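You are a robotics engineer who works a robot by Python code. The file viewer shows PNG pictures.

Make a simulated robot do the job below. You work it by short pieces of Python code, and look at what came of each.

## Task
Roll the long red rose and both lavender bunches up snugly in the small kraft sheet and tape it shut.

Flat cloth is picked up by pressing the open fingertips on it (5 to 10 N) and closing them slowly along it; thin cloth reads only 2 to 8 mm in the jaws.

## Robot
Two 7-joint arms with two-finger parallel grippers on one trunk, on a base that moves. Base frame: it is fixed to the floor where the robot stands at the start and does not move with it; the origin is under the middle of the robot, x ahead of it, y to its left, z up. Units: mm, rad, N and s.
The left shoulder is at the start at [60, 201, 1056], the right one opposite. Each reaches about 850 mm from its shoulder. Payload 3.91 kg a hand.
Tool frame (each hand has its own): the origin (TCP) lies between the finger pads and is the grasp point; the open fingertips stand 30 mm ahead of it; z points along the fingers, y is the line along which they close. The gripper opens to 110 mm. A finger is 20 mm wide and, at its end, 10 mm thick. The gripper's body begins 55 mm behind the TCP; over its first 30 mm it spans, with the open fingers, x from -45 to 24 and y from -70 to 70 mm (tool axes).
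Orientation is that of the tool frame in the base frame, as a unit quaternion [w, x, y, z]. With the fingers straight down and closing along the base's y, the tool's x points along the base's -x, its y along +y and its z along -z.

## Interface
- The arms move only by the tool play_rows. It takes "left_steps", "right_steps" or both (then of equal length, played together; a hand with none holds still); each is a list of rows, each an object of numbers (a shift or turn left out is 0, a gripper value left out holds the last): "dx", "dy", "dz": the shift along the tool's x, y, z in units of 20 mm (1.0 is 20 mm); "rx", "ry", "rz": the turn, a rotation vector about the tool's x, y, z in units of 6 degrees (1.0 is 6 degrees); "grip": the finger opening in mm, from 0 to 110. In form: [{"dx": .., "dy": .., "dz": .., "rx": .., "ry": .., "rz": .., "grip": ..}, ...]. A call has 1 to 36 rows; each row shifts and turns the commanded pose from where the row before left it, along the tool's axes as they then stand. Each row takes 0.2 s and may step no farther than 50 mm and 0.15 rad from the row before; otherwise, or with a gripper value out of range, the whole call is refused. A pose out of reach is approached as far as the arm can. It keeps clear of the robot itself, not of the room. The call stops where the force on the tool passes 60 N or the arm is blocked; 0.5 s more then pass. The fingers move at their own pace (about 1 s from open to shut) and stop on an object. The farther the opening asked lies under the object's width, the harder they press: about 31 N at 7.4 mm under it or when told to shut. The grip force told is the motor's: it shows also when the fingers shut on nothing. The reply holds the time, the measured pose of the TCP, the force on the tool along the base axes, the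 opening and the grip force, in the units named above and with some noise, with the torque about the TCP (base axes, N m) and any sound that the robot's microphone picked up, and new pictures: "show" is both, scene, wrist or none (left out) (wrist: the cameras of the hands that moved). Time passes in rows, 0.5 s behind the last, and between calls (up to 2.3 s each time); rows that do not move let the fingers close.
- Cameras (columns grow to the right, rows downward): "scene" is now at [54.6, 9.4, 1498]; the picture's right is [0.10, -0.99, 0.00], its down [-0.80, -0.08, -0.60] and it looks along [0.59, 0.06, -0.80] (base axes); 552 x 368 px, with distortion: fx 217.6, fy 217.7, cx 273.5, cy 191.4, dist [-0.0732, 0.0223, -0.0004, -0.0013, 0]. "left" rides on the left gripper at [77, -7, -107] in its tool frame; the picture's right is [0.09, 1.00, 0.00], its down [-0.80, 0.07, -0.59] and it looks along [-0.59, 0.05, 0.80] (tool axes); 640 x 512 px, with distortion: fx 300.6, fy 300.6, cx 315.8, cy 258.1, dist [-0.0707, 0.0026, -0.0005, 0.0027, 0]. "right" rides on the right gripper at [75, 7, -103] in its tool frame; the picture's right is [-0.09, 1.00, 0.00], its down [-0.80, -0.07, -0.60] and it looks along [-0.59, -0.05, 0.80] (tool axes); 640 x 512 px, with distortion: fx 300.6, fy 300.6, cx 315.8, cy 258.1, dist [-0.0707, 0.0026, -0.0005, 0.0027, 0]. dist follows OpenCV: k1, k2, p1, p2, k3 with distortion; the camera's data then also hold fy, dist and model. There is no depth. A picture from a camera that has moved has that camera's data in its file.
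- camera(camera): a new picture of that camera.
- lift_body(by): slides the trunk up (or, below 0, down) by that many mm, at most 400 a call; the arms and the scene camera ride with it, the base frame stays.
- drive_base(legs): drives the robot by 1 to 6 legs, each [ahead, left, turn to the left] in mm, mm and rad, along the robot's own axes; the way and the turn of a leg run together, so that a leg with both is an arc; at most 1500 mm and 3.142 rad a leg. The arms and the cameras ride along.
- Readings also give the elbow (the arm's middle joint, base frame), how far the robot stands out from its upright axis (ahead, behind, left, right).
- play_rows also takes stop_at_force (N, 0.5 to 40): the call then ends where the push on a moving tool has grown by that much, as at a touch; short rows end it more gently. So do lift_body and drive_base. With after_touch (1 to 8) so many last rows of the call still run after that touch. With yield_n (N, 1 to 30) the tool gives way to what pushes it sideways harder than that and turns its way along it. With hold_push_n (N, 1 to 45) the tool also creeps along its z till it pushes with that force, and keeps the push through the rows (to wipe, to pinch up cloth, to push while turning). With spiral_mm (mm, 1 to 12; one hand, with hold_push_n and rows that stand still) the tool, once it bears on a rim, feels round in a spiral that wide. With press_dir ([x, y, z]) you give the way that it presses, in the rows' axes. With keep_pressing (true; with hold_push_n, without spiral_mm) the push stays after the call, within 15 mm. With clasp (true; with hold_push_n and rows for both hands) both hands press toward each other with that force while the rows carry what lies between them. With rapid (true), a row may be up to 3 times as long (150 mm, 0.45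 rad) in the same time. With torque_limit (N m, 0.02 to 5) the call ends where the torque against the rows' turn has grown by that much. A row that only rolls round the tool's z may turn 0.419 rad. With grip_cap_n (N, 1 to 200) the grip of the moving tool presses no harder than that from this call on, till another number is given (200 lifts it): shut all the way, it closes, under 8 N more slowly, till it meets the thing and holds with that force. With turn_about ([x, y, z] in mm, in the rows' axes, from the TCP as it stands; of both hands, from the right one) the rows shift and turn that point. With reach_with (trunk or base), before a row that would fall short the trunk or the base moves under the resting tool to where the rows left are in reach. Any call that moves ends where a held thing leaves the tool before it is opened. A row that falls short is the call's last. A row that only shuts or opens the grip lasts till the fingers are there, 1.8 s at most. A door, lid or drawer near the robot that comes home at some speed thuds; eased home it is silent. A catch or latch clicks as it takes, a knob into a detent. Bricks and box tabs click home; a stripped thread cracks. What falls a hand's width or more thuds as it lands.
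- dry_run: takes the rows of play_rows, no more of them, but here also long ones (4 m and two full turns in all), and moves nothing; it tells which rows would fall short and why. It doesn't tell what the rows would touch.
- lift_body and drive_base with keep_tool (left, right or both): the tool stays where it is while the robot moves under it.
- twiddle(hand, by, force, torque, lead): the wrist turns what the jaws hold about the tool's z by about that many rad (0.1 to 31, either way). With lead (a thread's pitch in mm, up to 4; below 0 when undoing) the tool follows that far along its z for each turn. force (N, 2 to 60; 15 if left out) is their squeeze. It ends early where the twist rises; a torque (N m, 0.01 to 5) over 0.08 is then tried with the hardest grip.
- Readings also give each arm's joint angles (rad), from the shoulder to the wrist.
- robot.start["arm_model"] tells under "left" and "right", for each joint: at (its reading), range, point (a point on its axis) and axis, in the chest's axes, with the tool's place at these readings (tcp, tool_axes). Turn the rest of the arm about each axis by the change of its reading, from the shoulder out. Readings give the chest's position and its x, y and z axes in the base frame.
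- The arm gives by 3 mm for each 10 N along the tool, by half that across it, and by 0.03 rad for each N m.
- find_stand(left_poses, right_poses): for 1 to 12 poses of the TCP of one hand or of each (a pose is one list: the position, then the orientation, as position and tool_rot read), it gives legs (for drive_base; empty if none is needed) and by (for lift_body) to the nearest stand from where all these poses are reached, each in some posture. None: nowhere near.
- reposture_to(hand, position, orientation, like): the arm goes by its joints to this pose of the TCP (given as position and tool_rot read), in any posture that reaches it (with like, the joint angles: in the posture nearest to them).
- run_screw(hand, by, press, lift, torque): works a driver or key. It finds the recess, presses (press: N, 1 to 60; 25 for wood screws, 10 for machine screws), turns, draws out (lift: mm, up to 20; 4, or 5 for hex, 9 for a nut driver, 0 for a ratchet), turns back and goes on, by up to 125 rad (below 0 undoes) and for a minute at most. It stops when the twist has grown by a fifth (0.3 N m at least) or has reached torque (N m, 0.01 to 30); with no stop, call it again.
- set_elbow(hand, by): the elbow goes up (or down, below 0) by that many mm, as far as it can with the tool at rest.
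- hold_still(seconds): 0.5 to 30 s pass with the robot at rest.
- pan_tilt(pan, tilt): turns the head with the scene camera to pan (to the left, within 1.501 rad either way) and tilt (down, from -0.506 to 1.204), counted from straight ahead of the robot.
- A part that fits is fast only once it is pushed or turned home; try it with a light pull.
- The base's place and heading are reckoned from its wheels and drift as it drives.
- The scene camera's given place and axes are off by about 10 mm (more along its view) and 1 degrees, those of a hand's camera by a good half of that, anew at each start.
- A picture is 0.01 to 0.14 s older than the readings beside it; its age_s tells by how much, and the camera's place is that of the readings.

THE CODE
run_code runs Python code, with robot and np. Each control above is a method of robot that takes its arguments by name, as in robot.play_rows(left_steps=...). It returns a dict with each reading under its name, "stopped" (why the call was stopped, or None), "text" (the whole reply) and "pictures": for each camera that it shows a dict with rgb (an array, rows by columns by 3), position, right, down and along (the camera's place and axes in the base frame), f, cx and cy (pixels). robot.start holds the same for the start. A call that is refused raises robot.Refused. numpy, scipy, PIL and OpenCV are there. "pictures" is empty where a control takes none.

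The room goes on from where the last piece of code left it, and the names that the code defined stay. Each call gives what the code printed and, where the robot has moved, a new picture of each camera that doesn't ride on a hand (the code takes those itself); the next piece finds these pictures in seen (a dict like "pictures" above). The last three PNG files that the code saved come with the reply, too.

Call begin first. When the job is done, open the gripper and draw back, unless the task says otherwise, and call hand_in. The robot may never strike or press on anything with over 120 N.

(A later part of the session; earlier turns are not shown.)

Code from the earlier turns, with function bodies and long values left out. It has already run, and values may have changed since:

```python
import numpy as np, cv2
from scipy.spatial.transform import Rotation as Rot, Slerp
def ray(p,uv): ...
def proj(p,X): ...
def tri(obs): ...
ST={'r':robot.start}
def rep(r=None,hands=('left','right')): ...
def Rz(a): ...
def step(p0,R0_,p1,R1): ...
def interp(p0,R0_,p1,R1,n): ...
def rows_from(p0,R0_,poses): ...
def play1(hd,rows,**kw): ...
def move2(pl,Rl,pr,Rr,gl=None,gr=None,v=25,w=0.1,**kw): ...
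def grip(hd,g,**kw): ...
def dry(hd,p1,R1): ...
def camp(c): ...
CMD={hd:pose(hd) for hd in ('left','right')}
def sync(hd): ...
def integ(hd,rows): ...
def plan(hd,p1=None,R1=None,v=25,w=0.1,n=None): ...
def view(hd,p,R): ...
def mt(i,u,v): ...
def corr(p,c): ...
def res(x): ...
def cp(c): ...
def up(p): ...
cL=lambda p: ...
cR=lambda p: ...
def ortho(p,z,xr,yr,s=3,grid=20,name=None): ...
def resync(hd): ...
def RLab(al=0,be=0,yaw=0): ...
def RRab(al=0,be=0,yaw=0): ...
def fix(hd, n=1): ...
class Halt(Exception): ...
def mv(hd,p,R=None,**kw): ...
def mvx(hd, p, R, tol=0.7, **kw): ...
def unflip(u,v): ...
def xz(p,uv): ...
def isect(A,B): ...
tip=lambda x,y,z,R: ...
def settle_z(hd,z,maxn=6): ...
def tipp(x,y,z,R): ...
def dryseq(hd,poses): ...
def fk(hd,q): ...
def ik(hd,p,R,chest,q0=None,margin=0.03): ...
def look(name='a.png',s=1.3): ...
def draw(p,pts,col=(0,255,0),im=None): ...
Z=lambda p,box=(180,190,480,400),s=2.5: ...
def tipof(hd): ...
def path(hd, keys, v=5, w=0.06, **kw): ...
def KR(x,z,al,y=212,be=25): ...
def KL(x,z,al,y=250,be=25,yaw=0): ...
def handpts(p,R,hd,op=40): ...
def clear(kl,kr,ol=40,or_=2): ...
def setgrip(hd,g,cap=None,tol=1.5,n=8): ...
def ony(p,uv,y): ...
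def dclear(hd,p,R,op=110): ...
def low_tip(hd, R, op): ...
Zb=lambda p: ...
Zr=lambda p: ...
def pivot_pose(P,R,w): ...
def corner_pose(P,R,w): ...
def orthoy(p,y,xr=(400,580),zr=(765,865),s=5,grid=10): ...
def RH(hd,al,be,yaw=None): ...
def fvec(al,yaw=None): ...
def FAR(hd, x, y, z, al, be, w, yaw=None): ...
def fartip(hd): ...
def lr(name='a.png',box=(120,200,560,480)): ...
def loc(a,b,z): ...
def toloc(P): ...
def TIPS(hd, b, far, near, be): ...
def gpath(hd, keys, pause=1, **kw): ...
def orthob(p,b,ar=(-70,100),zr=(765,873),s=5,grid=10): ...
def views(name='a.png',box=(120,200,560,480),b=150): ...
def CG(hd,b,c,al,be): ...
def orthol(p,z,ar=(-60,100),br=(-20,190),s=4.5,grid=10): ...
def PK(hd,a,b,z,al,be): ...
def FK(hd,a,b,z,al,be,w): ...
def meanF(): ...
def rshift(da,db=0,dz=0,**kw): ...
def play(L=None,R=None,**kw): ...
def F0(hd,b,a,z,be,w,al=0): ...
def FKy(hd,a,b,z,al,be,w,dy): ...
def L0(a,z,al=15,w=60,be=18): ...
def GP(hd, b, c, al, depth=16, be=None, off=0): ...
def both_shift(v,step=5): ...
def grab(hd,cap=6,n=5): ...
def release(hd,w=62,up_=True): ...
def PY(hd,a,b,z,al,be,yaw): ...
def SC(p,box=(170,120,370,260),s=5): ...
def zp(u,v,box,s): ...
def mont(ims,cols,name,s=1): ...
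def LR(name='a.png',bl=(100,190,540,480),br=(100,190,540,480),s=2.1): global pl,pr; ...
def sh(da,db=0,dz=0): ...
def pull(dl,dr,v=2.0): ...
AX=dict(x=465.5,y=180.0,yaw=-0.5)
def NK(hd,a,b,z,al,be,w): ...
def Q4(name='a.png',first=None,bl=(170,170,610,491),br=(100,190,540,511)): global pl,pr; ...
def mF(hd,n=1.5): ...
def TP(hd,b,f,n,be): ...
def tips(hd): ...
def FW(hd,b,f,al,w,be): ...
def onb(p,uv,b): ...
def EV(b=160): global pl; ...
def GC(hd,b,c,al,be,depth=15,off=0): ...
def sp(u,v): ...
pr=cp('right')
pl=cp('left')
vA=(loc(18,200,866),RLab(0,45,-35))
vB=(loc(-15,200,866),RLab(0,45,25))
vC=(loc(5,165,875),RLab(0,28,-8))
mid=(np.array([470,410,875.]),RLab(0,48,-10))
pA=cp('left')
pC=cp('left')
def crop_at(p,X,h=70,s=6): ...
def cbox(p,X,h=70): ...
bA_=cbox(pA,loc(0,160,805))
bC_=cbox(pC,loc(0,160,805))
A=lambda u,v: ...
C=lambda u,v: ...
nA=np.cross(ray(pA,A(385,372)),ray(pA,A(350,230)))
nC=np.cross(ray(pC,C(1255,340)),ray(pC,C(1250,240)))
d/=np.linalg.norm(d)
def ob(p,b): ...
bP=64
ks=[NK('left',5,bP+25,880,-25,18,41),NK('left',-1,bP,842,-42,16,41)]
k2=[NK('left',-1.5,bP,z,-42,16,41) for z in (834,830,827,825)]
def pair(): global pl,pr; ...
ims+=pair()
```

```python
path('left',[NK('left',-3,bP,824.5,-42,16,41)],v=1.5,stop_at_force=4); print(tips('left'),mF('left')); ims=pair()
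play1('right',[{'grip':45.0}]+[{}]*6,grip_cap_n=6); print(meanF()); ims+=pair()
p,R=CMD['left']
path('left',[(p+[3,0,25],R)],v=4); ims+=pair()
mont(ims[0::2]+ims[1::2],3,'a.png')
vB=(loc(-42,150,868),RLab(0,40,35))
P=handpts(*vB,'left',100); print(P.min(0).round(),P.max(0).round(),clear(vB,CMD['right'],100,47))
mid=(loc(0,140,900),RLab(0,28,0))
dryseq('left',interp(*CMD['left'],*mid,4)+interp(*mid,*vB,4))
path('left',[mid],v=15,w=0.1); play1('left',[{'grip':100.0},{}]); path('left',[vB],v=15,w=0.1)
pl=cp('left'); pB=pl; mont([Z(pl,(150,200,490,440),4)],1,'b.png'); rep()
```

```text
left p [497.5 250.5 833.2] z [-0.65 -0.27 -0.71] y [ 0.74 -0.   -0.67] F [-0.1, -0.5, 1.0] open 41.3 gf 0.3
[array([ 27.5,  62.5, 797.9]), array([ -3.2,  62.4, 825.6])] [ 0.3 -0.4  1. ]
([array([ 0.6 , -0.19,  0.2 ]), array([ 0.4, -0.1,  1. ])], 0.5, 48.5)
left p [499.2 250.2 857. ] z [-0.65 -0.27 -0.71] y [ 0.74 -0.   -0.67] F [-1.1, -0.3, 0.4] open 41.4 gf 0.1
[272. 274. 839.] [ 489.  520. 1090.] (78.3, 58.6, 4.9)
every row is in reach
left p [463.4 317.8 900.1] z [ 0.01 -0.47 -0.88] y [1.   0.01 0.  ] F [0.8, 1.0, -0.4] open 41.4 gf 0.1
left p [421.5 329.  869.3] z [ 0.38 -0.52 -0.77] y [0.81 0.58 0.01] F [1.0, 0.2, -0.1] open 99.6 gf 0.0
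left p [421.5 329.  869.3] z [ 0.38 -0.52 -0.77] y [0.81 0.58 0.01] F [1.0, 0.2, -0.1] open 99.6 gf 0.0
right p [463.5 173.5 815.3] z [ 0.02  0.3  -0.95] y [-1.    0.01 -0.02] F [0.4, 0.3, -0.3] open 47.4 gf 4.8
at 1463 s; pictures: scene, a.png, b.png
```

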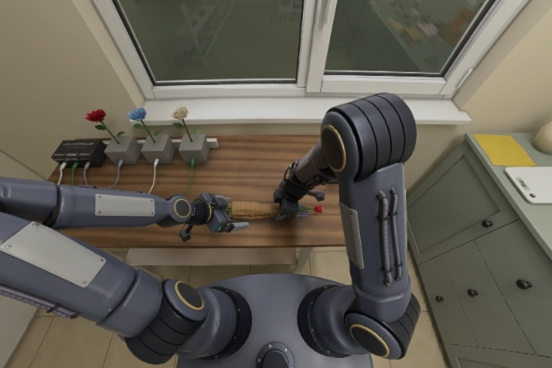

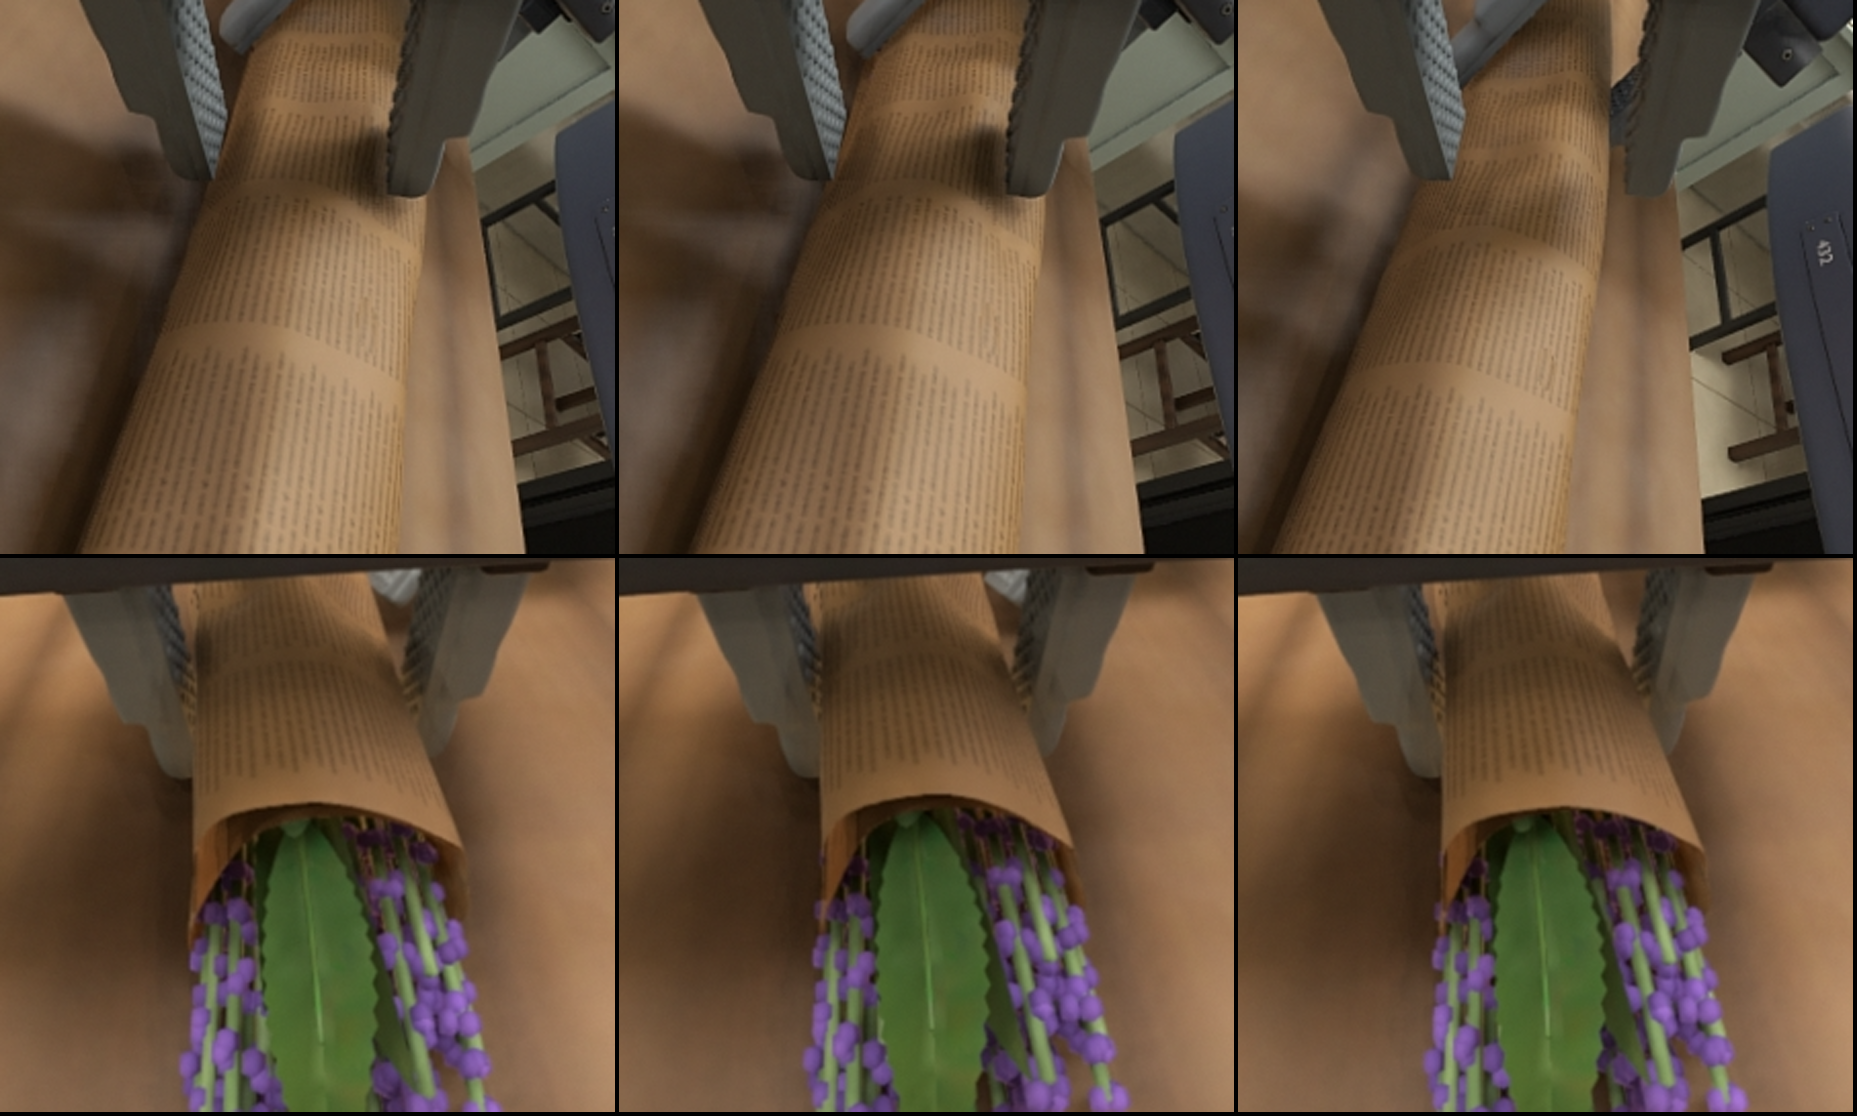

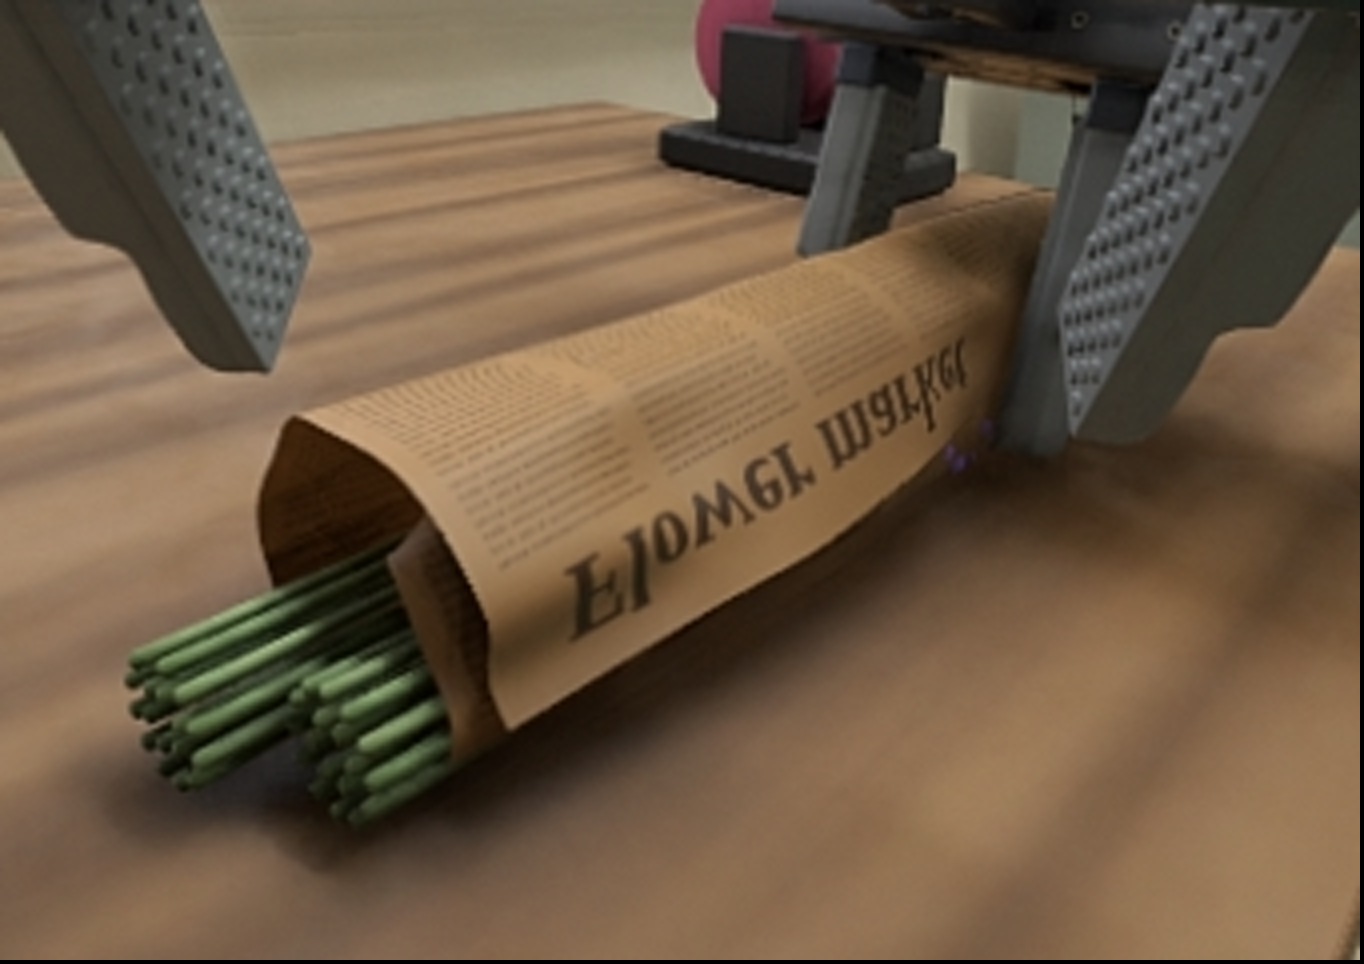

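```python
def ona(p,uv,a):
    d=Rz(-AX['yaw'])@ray(p,uv); o=Rz(-AX['yaw'])@(p['position']-[AX['x'],AX['y'],0]); return (o+d*(a-o[0])/d[0]).round(1)
for uv in [(510,728),(700,615),(830,545),(930,468)]: print(ona(pB,zp(*uv,(150,200),4),-26))
bL=88
ks=[(loc(0,125,895),RLab(0,24,0)),PK('left',0,bL,842,0,16)]
print([clear(q,CMD['right'],100,47) for q in ks])
path('left',ks,v=15,w=0.1)
play1('left',[{'grip':72.0},{},{}],grip_cap_n=200)
path('left',[PK('left',1,bL,785,0,16)],v=6,stop_at_force=4)
print(tips('left'),tips('right')); ims=pair()
for w in (62,55,49):
    play1('left',[{'grip':float(w)},{},{},{}],grip_cap_n=8)
ims+=pair()
play1('left',[{'grip':43.0}]+[{}]*7,grip_cap_n=5); print(meanF()); ims+=pair()
mont(ims[0::2]+ims[1::2],3,'a.png'); rep()
```

```text
[-26.  154.9 796.2]
[-26.  115.2 795. ]
[-26.   78.  792.1]
[-26.   41.6 794.6]
[(82.4, 83.5, 4.9), (60.9, 59.2, 4.9)]
left p [466.7 273.2 872.7] z [ 0.   -0.27 -0.96] y [ 1.  0. -0.] F [-0.1, 0.3, -0.5] open 99.6 gf 0.0
left p [465.1 273.4 815.2] z [ 0.   -0.27 -0.96] y [ 1.  0. -0.] F [-0.5, -0.2, -0.8] open 71.6 gf 0.0
[array([ 34.7,  85.7, 786.3]), array([-36.9,  85. , 786.3])] [array([ 22.7,   2.8, 786.6]), array([-24.6,   3.1, 785.9])]
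([array([ 0.48,  2.5 , -0.3 ]), array([-0.99, -1.41,  1.2 ])], 4.2, 47.4)
left p [464.6 274.3 814.5] z [ 0.   -0.28 -0.96] y [1. 0. 0.] F [0.5, 2.5, -0.3] open 44.1 gf 4.2
right p [464.  173.8 815. ] z [ 0.02  0.3  -0.95] y [-1.    0.01 -0.02] F [-1.0, -1.4, 1.2] open 47.4 gf 4.2
at 1479 s; pictures: scene, a.png
```

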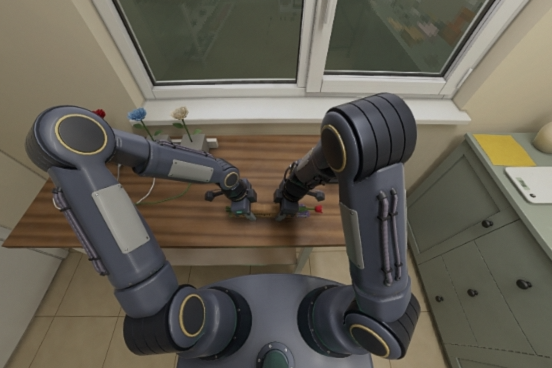

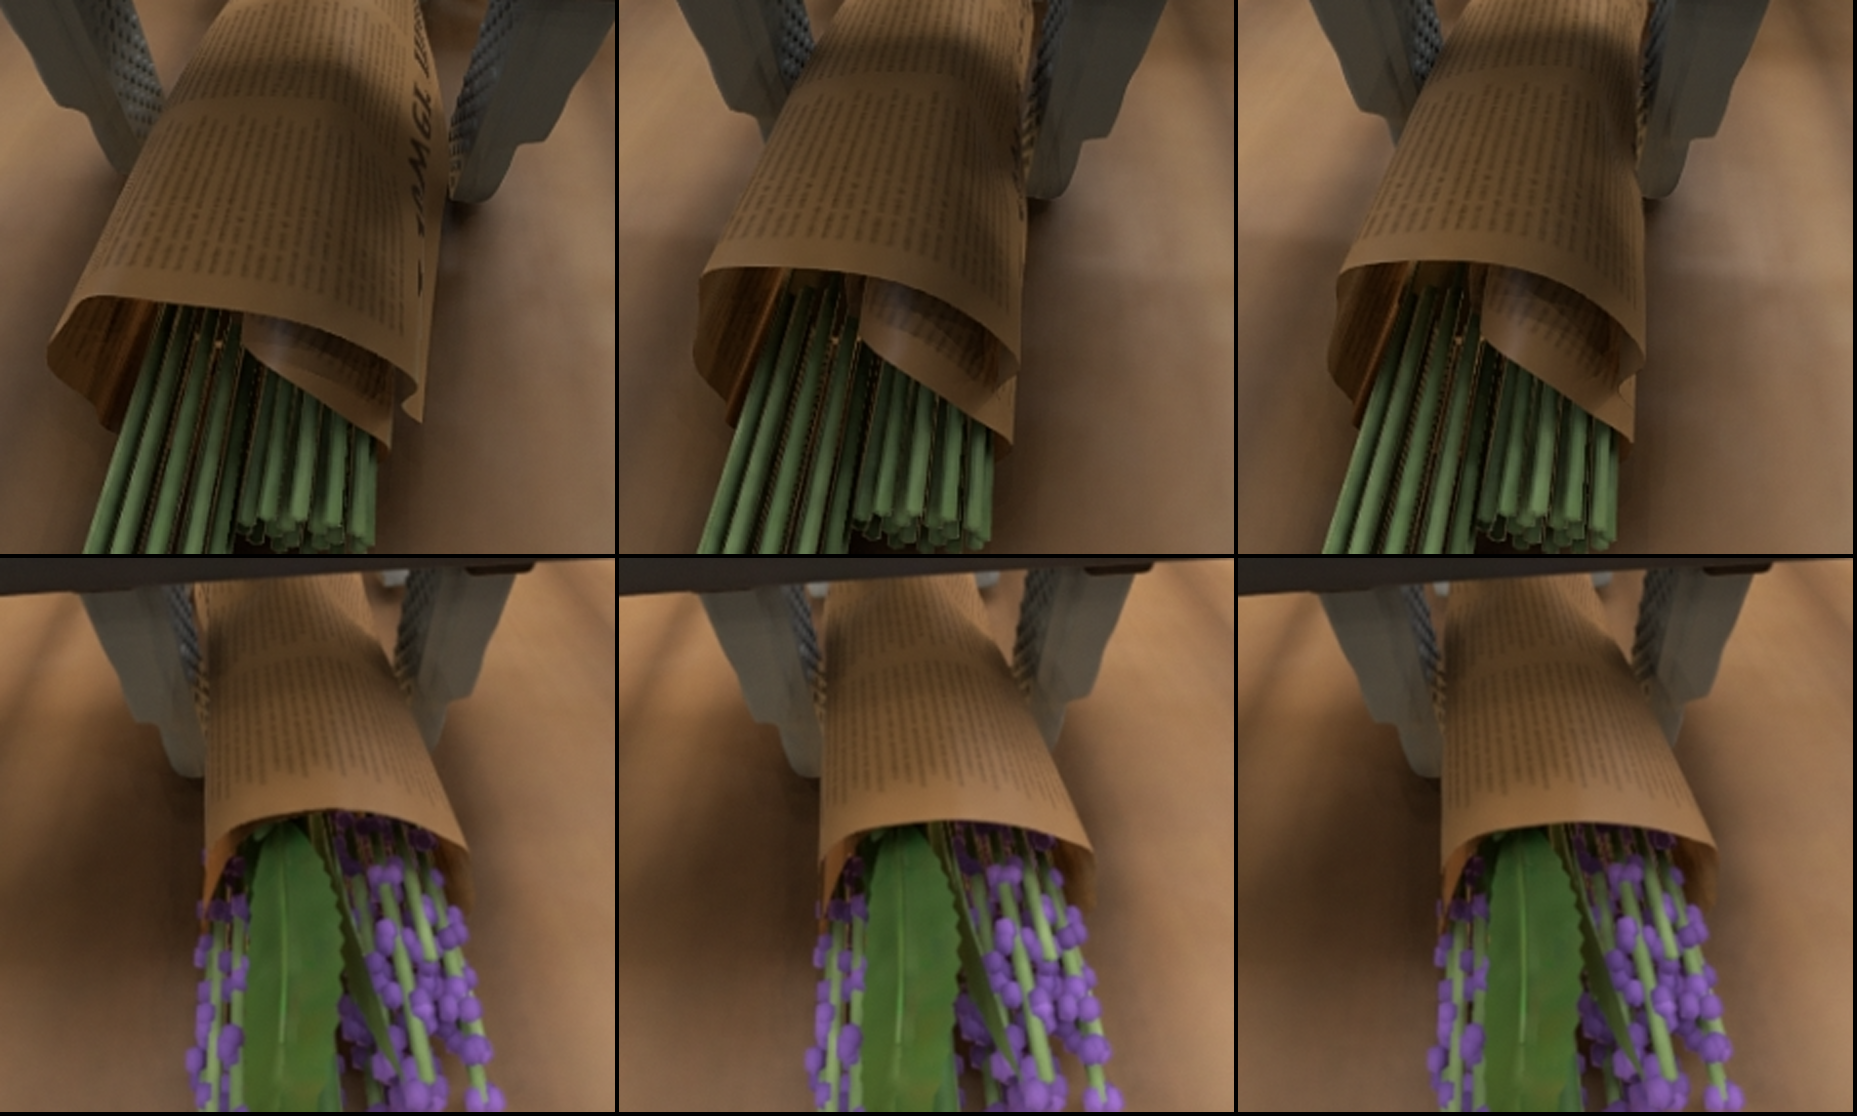

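```python
C0=loc(-1,0,793); BASEK={h:(CMD[h][0].copy(),CMD[h][1].copy()) for h in ('left','right')}
def rot_pose(h,th,lift,da=0,db=0):
    ax=Rz(AX['yaw'])@np.array([0,1,0.]); M=Rot.from_rotvec(ax*np.radians(-th)).as_matrix()
    p,R=BASEK[h]; return C0+M@(p-C0)+sh(da,db,lift),M@R
steps=[(0,8),(-15,17),(-30,24),(-45,29),(-55,31),(-62,32)]
for th,l in steps:
    kl,kr=rot_pose('left',th,l),rot_pose('right',th,l)
    print(th,l,kr[1][:,2].round(2),clear(kl,kr,44,47),dclear('right',*kr,60))
for h in ('left','right'): dryseq(h,[rot_pose(h,th,l) for th,l in steps])
```

```text
0 8 [ 0.    0.31 -0.95] (47.0, 10.2, 12.9) 93.4
-15 17 [-0.24  0.31 -0.92] (47.0, 10.8, 14.0) 70.4
-30 24 [-0.47  0.31 -0.82] (47.0, 10.7, 14.2) 55.5
-45 29 [-0.67  0.31 -0.67] (47.0, 10.4, 14.0) 45.8
-55 31 [-0.78  0.32 -0.55] (47.0, 10.0, 13.6) 35.3
-62 32 [-0.84  0.32 -0.45] (47.0, 9.5, 13.4) 32.9
every row is in reach
every row is in reach
at 1479 s; pictures: scene
```

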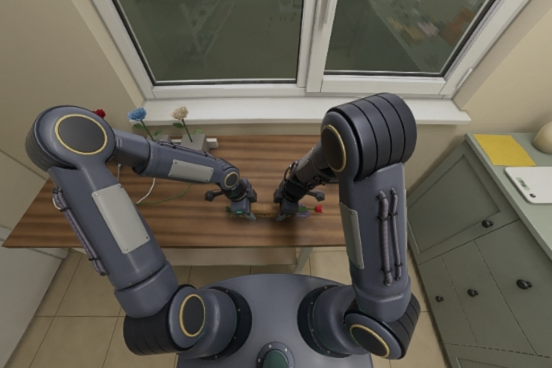

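```python
play1('right',[{'grip':42.0}]+[{}]*3,grip_cap_n=6)
play1('left',[{'grip':40.0}]+[{}]*3,grip_cap_n=6)
def go(th,l,da=0,db=0,v=3,w=0.03):
    r=move2(*rot_pose('left',th,l,da,db),*rot_pose('right',th,l,da,db),v=v,w=w,stop_at_force=8)
    print('elbows',r['left_elbow'],r['right_elbow']); return r
go(0,6); ims=pair()
go(-15,13); ims+=pair()
go(-30,19); ims+=pair()
mont(ims[0::2]+ims[1::2],3,'a.png'); print(meanF())
```

```text
left p [465.5 274.6 820.8] z [-0.   -0.27 -0.96] y [ 1.  0. -0.] F [0.0, 2.4, -0.1] open 43.7 gf 4.8
right p [464.1 173.  821. ] z [ 0.02  0.3  -0.95] y [-1.    0.01 -0.02] F [-0.6, -3.1, -0.4] open 47.3 gf 4.2
elbows [346.7, 512.2, 1245.7] [304.3, 87.2, 1286.5]
left p [471.2 274.9 826.2] z [-0.25 -0.27 -0.93] y [ 0.97 -0.   -0.26] F [-0.3, 1.5, -0.6] open 43.6 gf 5.6
right p [469.6 173.5 828.2] z [-0.23  0.3  -0.92] y [-0.97  0.02  0.25] F [0.5, -3.2, -1.2] open 47.3 gf 3.8
elbows [371.6, 519.0, 1219.3] [324.8, 95.7, 1264.6]
left p [476.1 274.8 829.8] z [-0.48 -0.27 -0.84] y [ 0.87  0.   -0.5 ] F [1.0, 2.6, -0.6] open 43.6 gf 5.5
right p [475.6 172.4 830.8] z [-0.46  0.3  -0.83] y [-0.87  0.01  0.49] F [-0.6, -2.2, 1.3] open 47.3 gf 3.9
elbows [397.3, 514.3, 1181.6] [359.2, 101.3, 1236.2]
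([array([-0.22,  1.8 , -0.3 ]), array([ 0.11, -1.7 , -0.6 ])], 5.5, 47.3)
at 1488 s; pictures: scene, a.png
```

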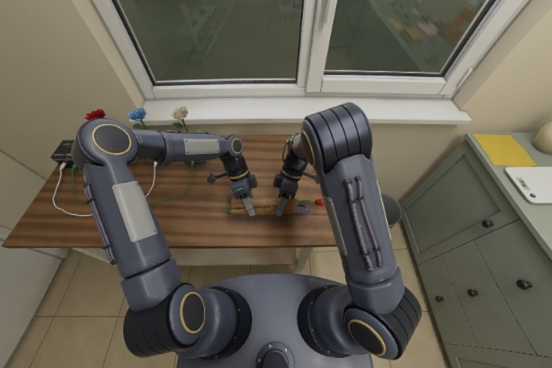

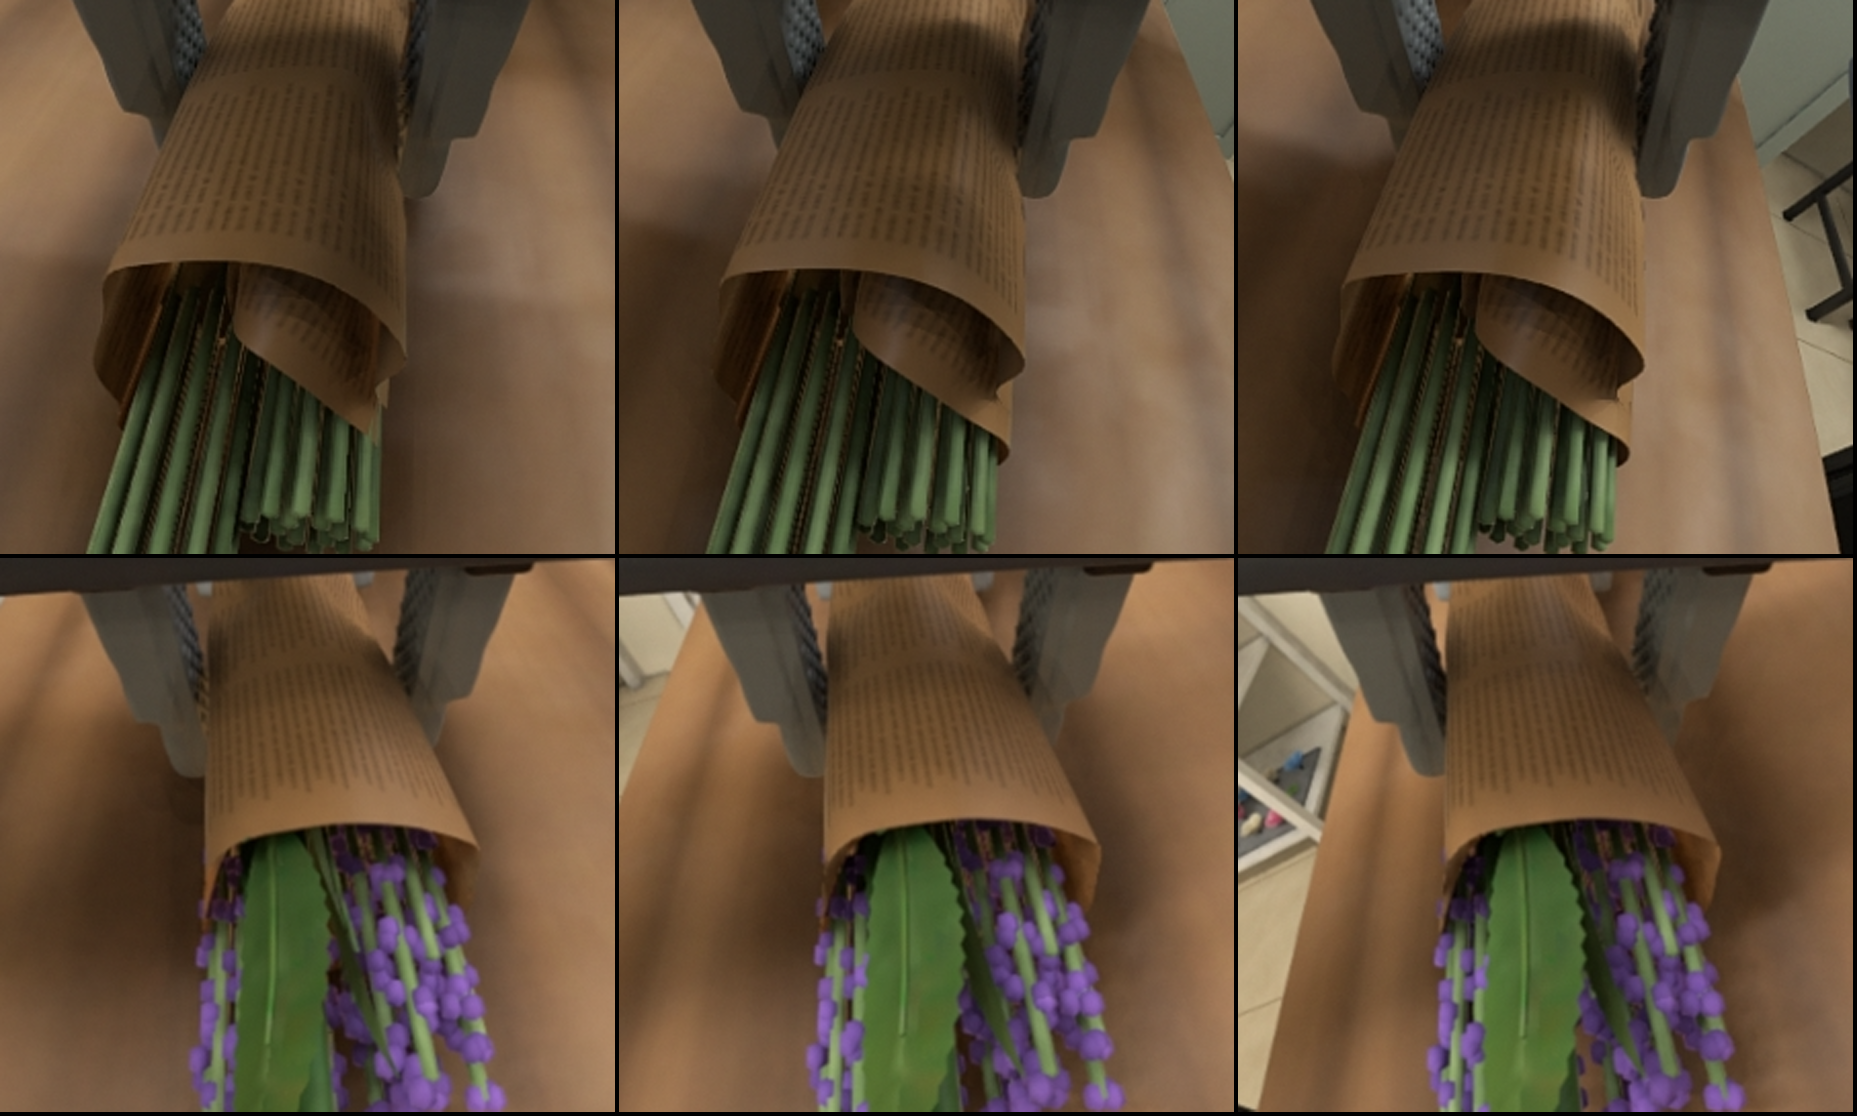

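```python
go(-46,24); ims=pair()
go(-62,27); ims+=pair()
mont(ims[0::2]+ims[1::2],2,'a.png'); print(meanF())
ps=cp('scene'); mont([SC(ps,(200,150,350,250),7)],1,'b.png')
```

```text
left p [479.6 274.3 829.6] z [-0.69 -0.27 -0.67] y [ 0.69 -0.   -0.72] F [-0.4, 0.9, 0.3] open 43.7 gf 5.9
right p [480.  171.1 834.3] z [-0.67  0.31 -0.67] y [-0.7   0.01  0.71] F [0.2, -1.4, -0.2] open 46.9 gf 3.9
elbows [422.5, 497.9, 1141.5] [392.8, 101.1, 1190.2]
left p [484.  274.3 828.3] z [-0.85 -0.27 -0.45] y [ 0.47 -0.   -0.88] F [0.0, 2.9, -0.1] open 43.6 gf 6.1
right p [485.4 172.5 830.2] z [-0.83  0.31 -0.46] y [-0.48  0.02  0.88] F [0.0, -1.8, 0.2] open 46.9 gf 4.4
elbows [442.9, 482.7, 1090.6] [422.5, 95.4, 1140.0]
([array([ 0.37,  2.9 , -0.3 ]), array([ 0.22, -2.6 , -0.8 ])], 6.2, 46.9)
at 1494 s; pictures: scene, a.png, b.png
```

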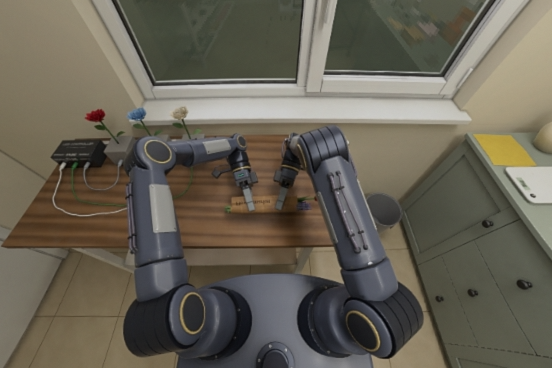

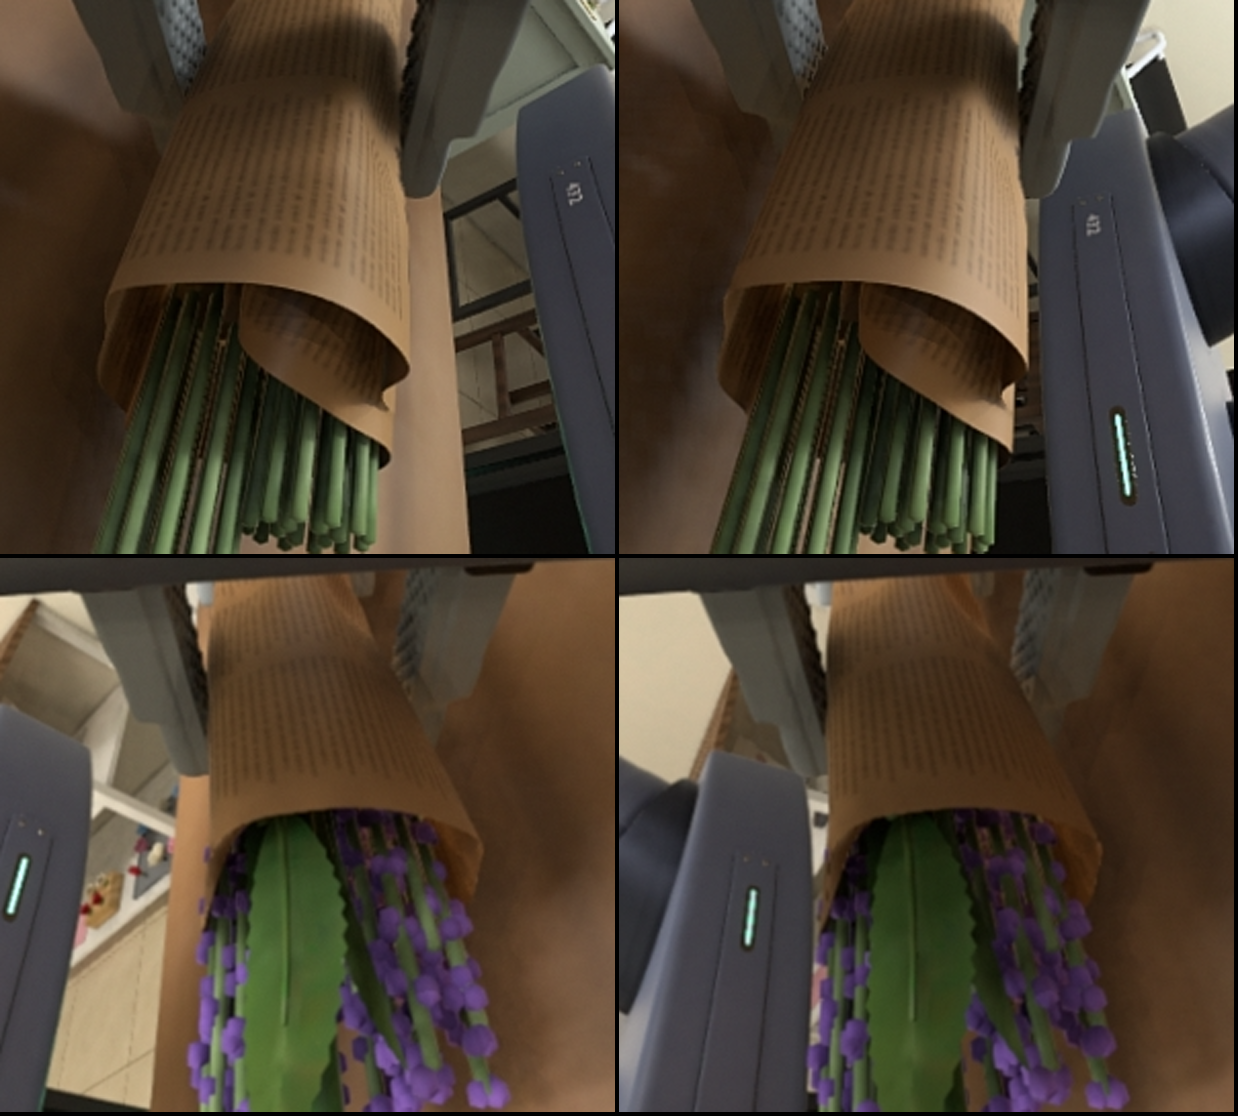

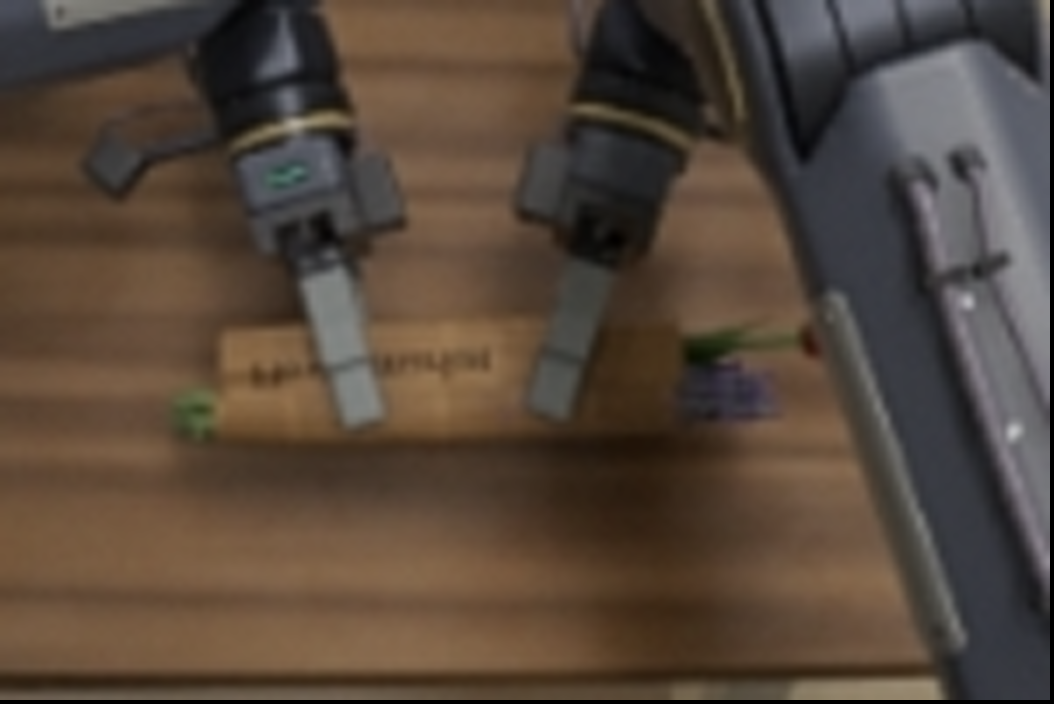

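```python
BASE2={h:(CMD[h][0].copy(),CMD[h][1].copy()) for h in ('left','right')}
def tilt_pose(h,t,bc=50,dz=0):
    ax=Rz(AX['yaw'])@np.array([1,0,0.]); M=Rot.from_rotvec(ax*np.radians(t)).as_matrix(); c=loc(-1,bc,820)
    p,R=BASE2[h]; return c+M@(p-c)+[0,0,dz],M@R
for t,bc in ((0,50),(4,50),(6,50),(6,35),(7,25),(7.5,15)):
    kl,kr=tilt_pose('left',t,bc),tilt_pose('right',t,bc)
    print(t,bc,clear(kl,kr,44,47),dclear('right',*kr,56),'F head bottom',round(796.8-(85+bc)*np.sin(np.radians(t)),1))
print(tips('left'),tips('right'))
```

```text
0 50 (47.0, 4.5, 8.4) 33.1 F head bottom 796.8
4 50 (47.0, 8.3, 0.6) 31.2 F head bottom 787.4
6 50 (47.0, 10.1, -3.2) 30.8 F head bottom 782.7
6 35 (47.0, 11.7, -1.6) 30.9 F head bottom 784.3
7 25 (47.0, 14.0, -2.0) 30.5 F head bottom 783.4
7.5 15 (47.0, 16.0, -1.4) 30.3 F head bottom 783.7
[array([  2.4,  86.1, 795.5]), array([-18.3,  86. , 834. ])] [array([  6.2,   1.7, 795.9]), array([-16.5,   2.2, 836.9])]
at 1494 s; pictures: none, as the robot has not moved
```

```python
p,R=CMD['right']
nrm=-R[:,1]*(1 if R[2,1]<0 else -1)   # toward the upper (near) finger
out=np.array([0.883,0,0.469])
k1=(p+1.5*nrm,R); k2=(k1[0]+48*out,R); k3=(k2[0]+[-5,0,70],R); k4=(np.array([480,150,960.]),RRab(-20,18,0))
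print(nrm.round(2),[(dclear('right',*k,58),clear(CMD['left'],k,44,58)) for k in (k1,k2,k3,k4)])
dryseq('right',[k1,k2,k3]+interp(*k3,*k4,3))
kt=tilt_pose('left',5.0,88,2.0); print(clear(kt,k2,44,58)); dryseq('left',[kt])
```

```text
[-0.47  0.    0.88] [(33.5, (46.9, 4.5, 4.9)), (31.1, (58.8, 4.5, 27.4)), (71.0, (54.6, 4.5, 97.4)), (110.4, (79.1, 4.5, 136.9))]
every row is in reach
(48.3, 7.9, 27.4)
every row is in reach
at 1494 s; pictures: scene
```

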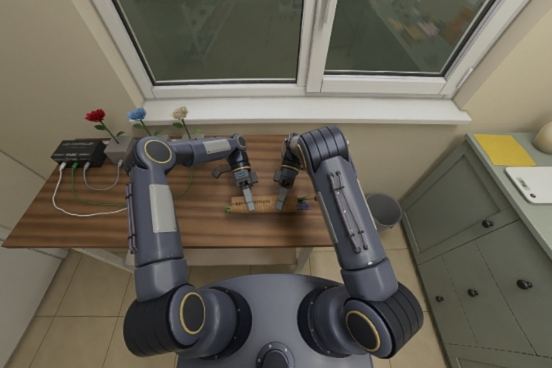

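```python
play1('left',[{'grip':38.0}]+[{}]*3,grip_cap_n=8)
rows=rows_from(*CMD['right'],[k1]); rows[0]['grip']=56.0
play1('right',rows+[{},{},{}],grip_cap_n=200); ims=pair(); rep()
path('right',[k2],v=8,stop_at_force=5); ims+=pair()
mont(ims[0::2]+ims[1::2],2,'a.png'); print(ST['r']['left_wrist_torque'])
mont([orthol(pr,810,ar=(-60,60),br=(-150,60),s=4)],1,'b.png')
```

```text
left p [483.7 273.8 828.5] z [-0.85 -0.27 -0.45] y [ 0.47  0.   -0.88] F [-0.2, -0.7, 0.3] open 42.9 gf 7.0
right p [484.3 172.6 832.7] z [-0.83  0.31 -0.46] y [-0.48  0.01  0.88] F [0.6, 0.2, 0.1] open 56.3 gf 0.0
right p [525.9 172.4 857.6] z [-0.83  0.31 -0.46] y [-0.48  0.01  0.88] F [-0.2, -0.1, 0.0] open 56.3 gf 0.1
[0.02, 0.0, -0.01]
at 1498 s; pictures: scene, a.png, b.png
```

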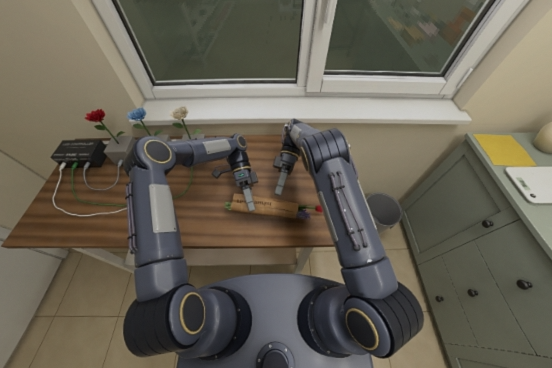

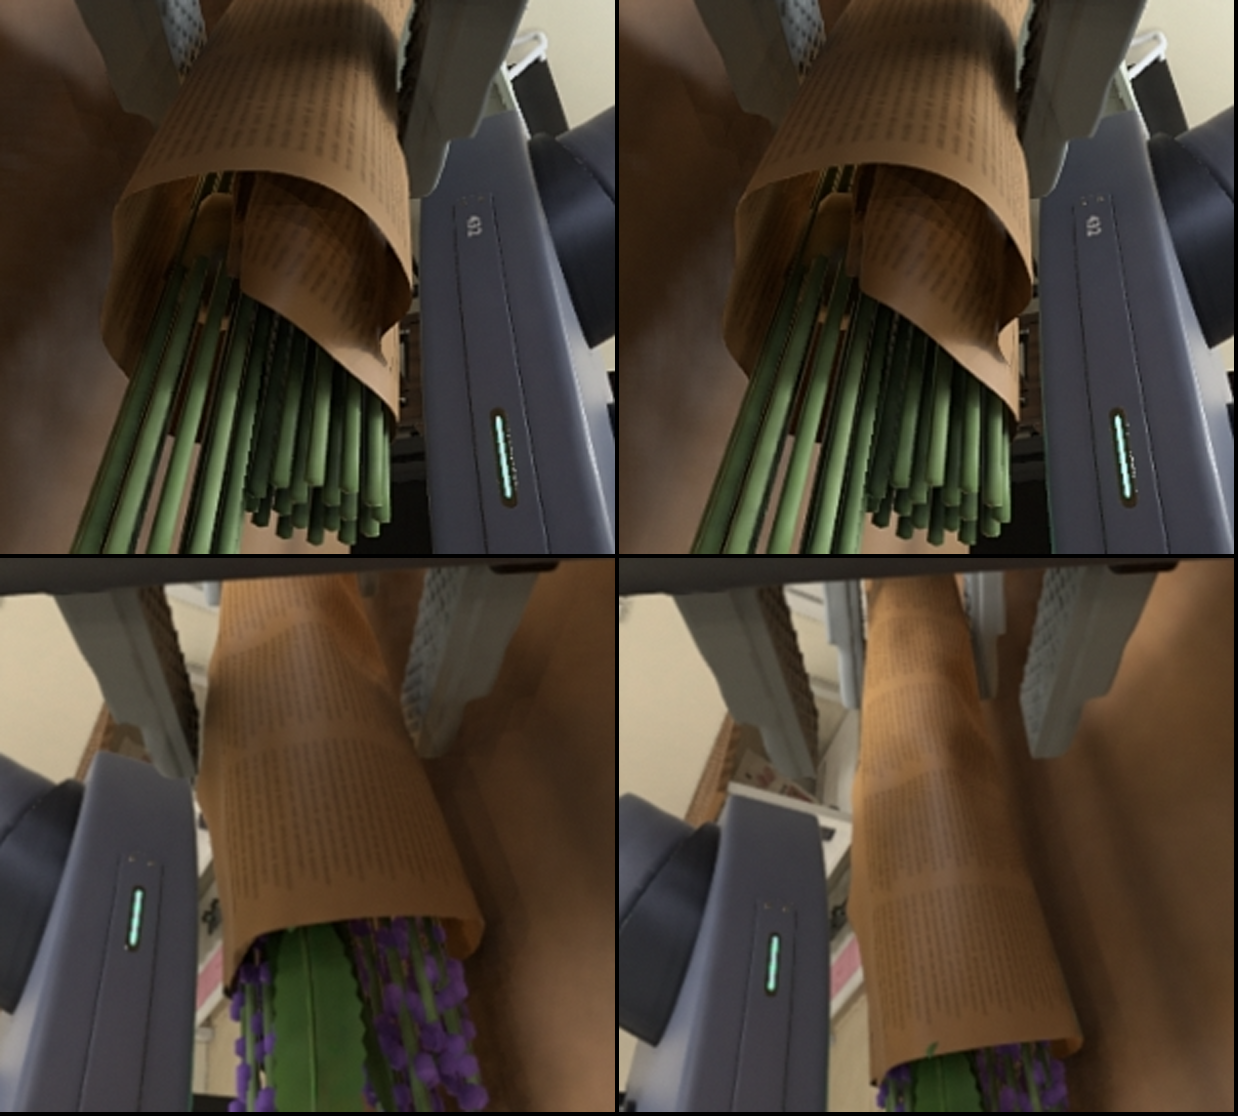

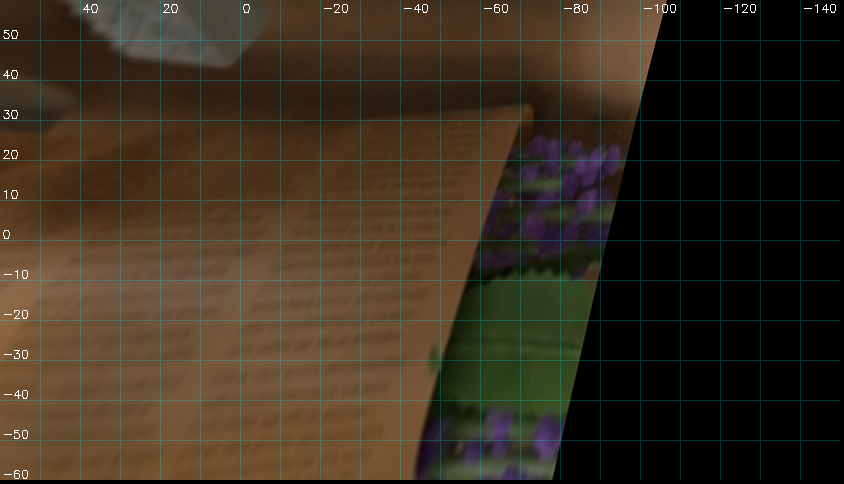

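```python
path('right',[k3,k4],v=12,w=0.08)
k5=PK('right',-25,-10,900,10,18)
print(dclear('right',*k5,100),clear(CMD['left'],k5,44,100))
play1('right',[{'grip':100.0},{}])
path('right',[k5],v=15,w=0.1)
pr=cp('right'); pT=pr
mont([Z(pr,(130,190,510,511),3)],1,'a.png')
ks=[(np.array([440,60,905.]),RRab(0,38,-5)),(np.array([432,-15,858.]),RRab(0,52,-8))]
print([dclear('right',*q,100) for q in ks])
path('right',ks,v=18,w=0.1)
pr=cp('right'); pE=pr
mont([Z(pr,(220,200,440,380),6)],1,'b.png'); rep()
```

```text
right p [479.5 148.8 959.9] z [-0.32  0.31 -0.9 ] y [-0.94  0.01  0.33] F [-0.5, -0.5, -0.4] open 56.3 gf 0.0
147.2 (69.7, 4.5, 106.5)
right p [434.2 158.6 926.6] z [ 0.18  0.3  -0.94] y [-0.98  0.01 -0.19] F [0.6, -0.3, 0.1] open 99.7 gf 0.0
[61.1, 68.8]
right p [434.  -17.3 855.8] z [ 0.12  0.78 -0.62] y [-0.99  0.14 -0.01] F [0.9, 0.4, 0.5] open 99.7 gf 0.1
left p [482.6 273.8 828.1] z [-0.85 -0.27 -0.45] y [ 0.47  0.   -0.88] F [0.4, 0.3, 0.0] open 42.6 gf 6.4
right p [434.  -17.3 855.8] z [ 0.12  0.78 -0.62] y [-0.99  0.14 -0.01] F [0.9, 0.4, 0.5] open 99.7 gf 0.1
at 1508 s; pictures: scene, a.png, b.png
```

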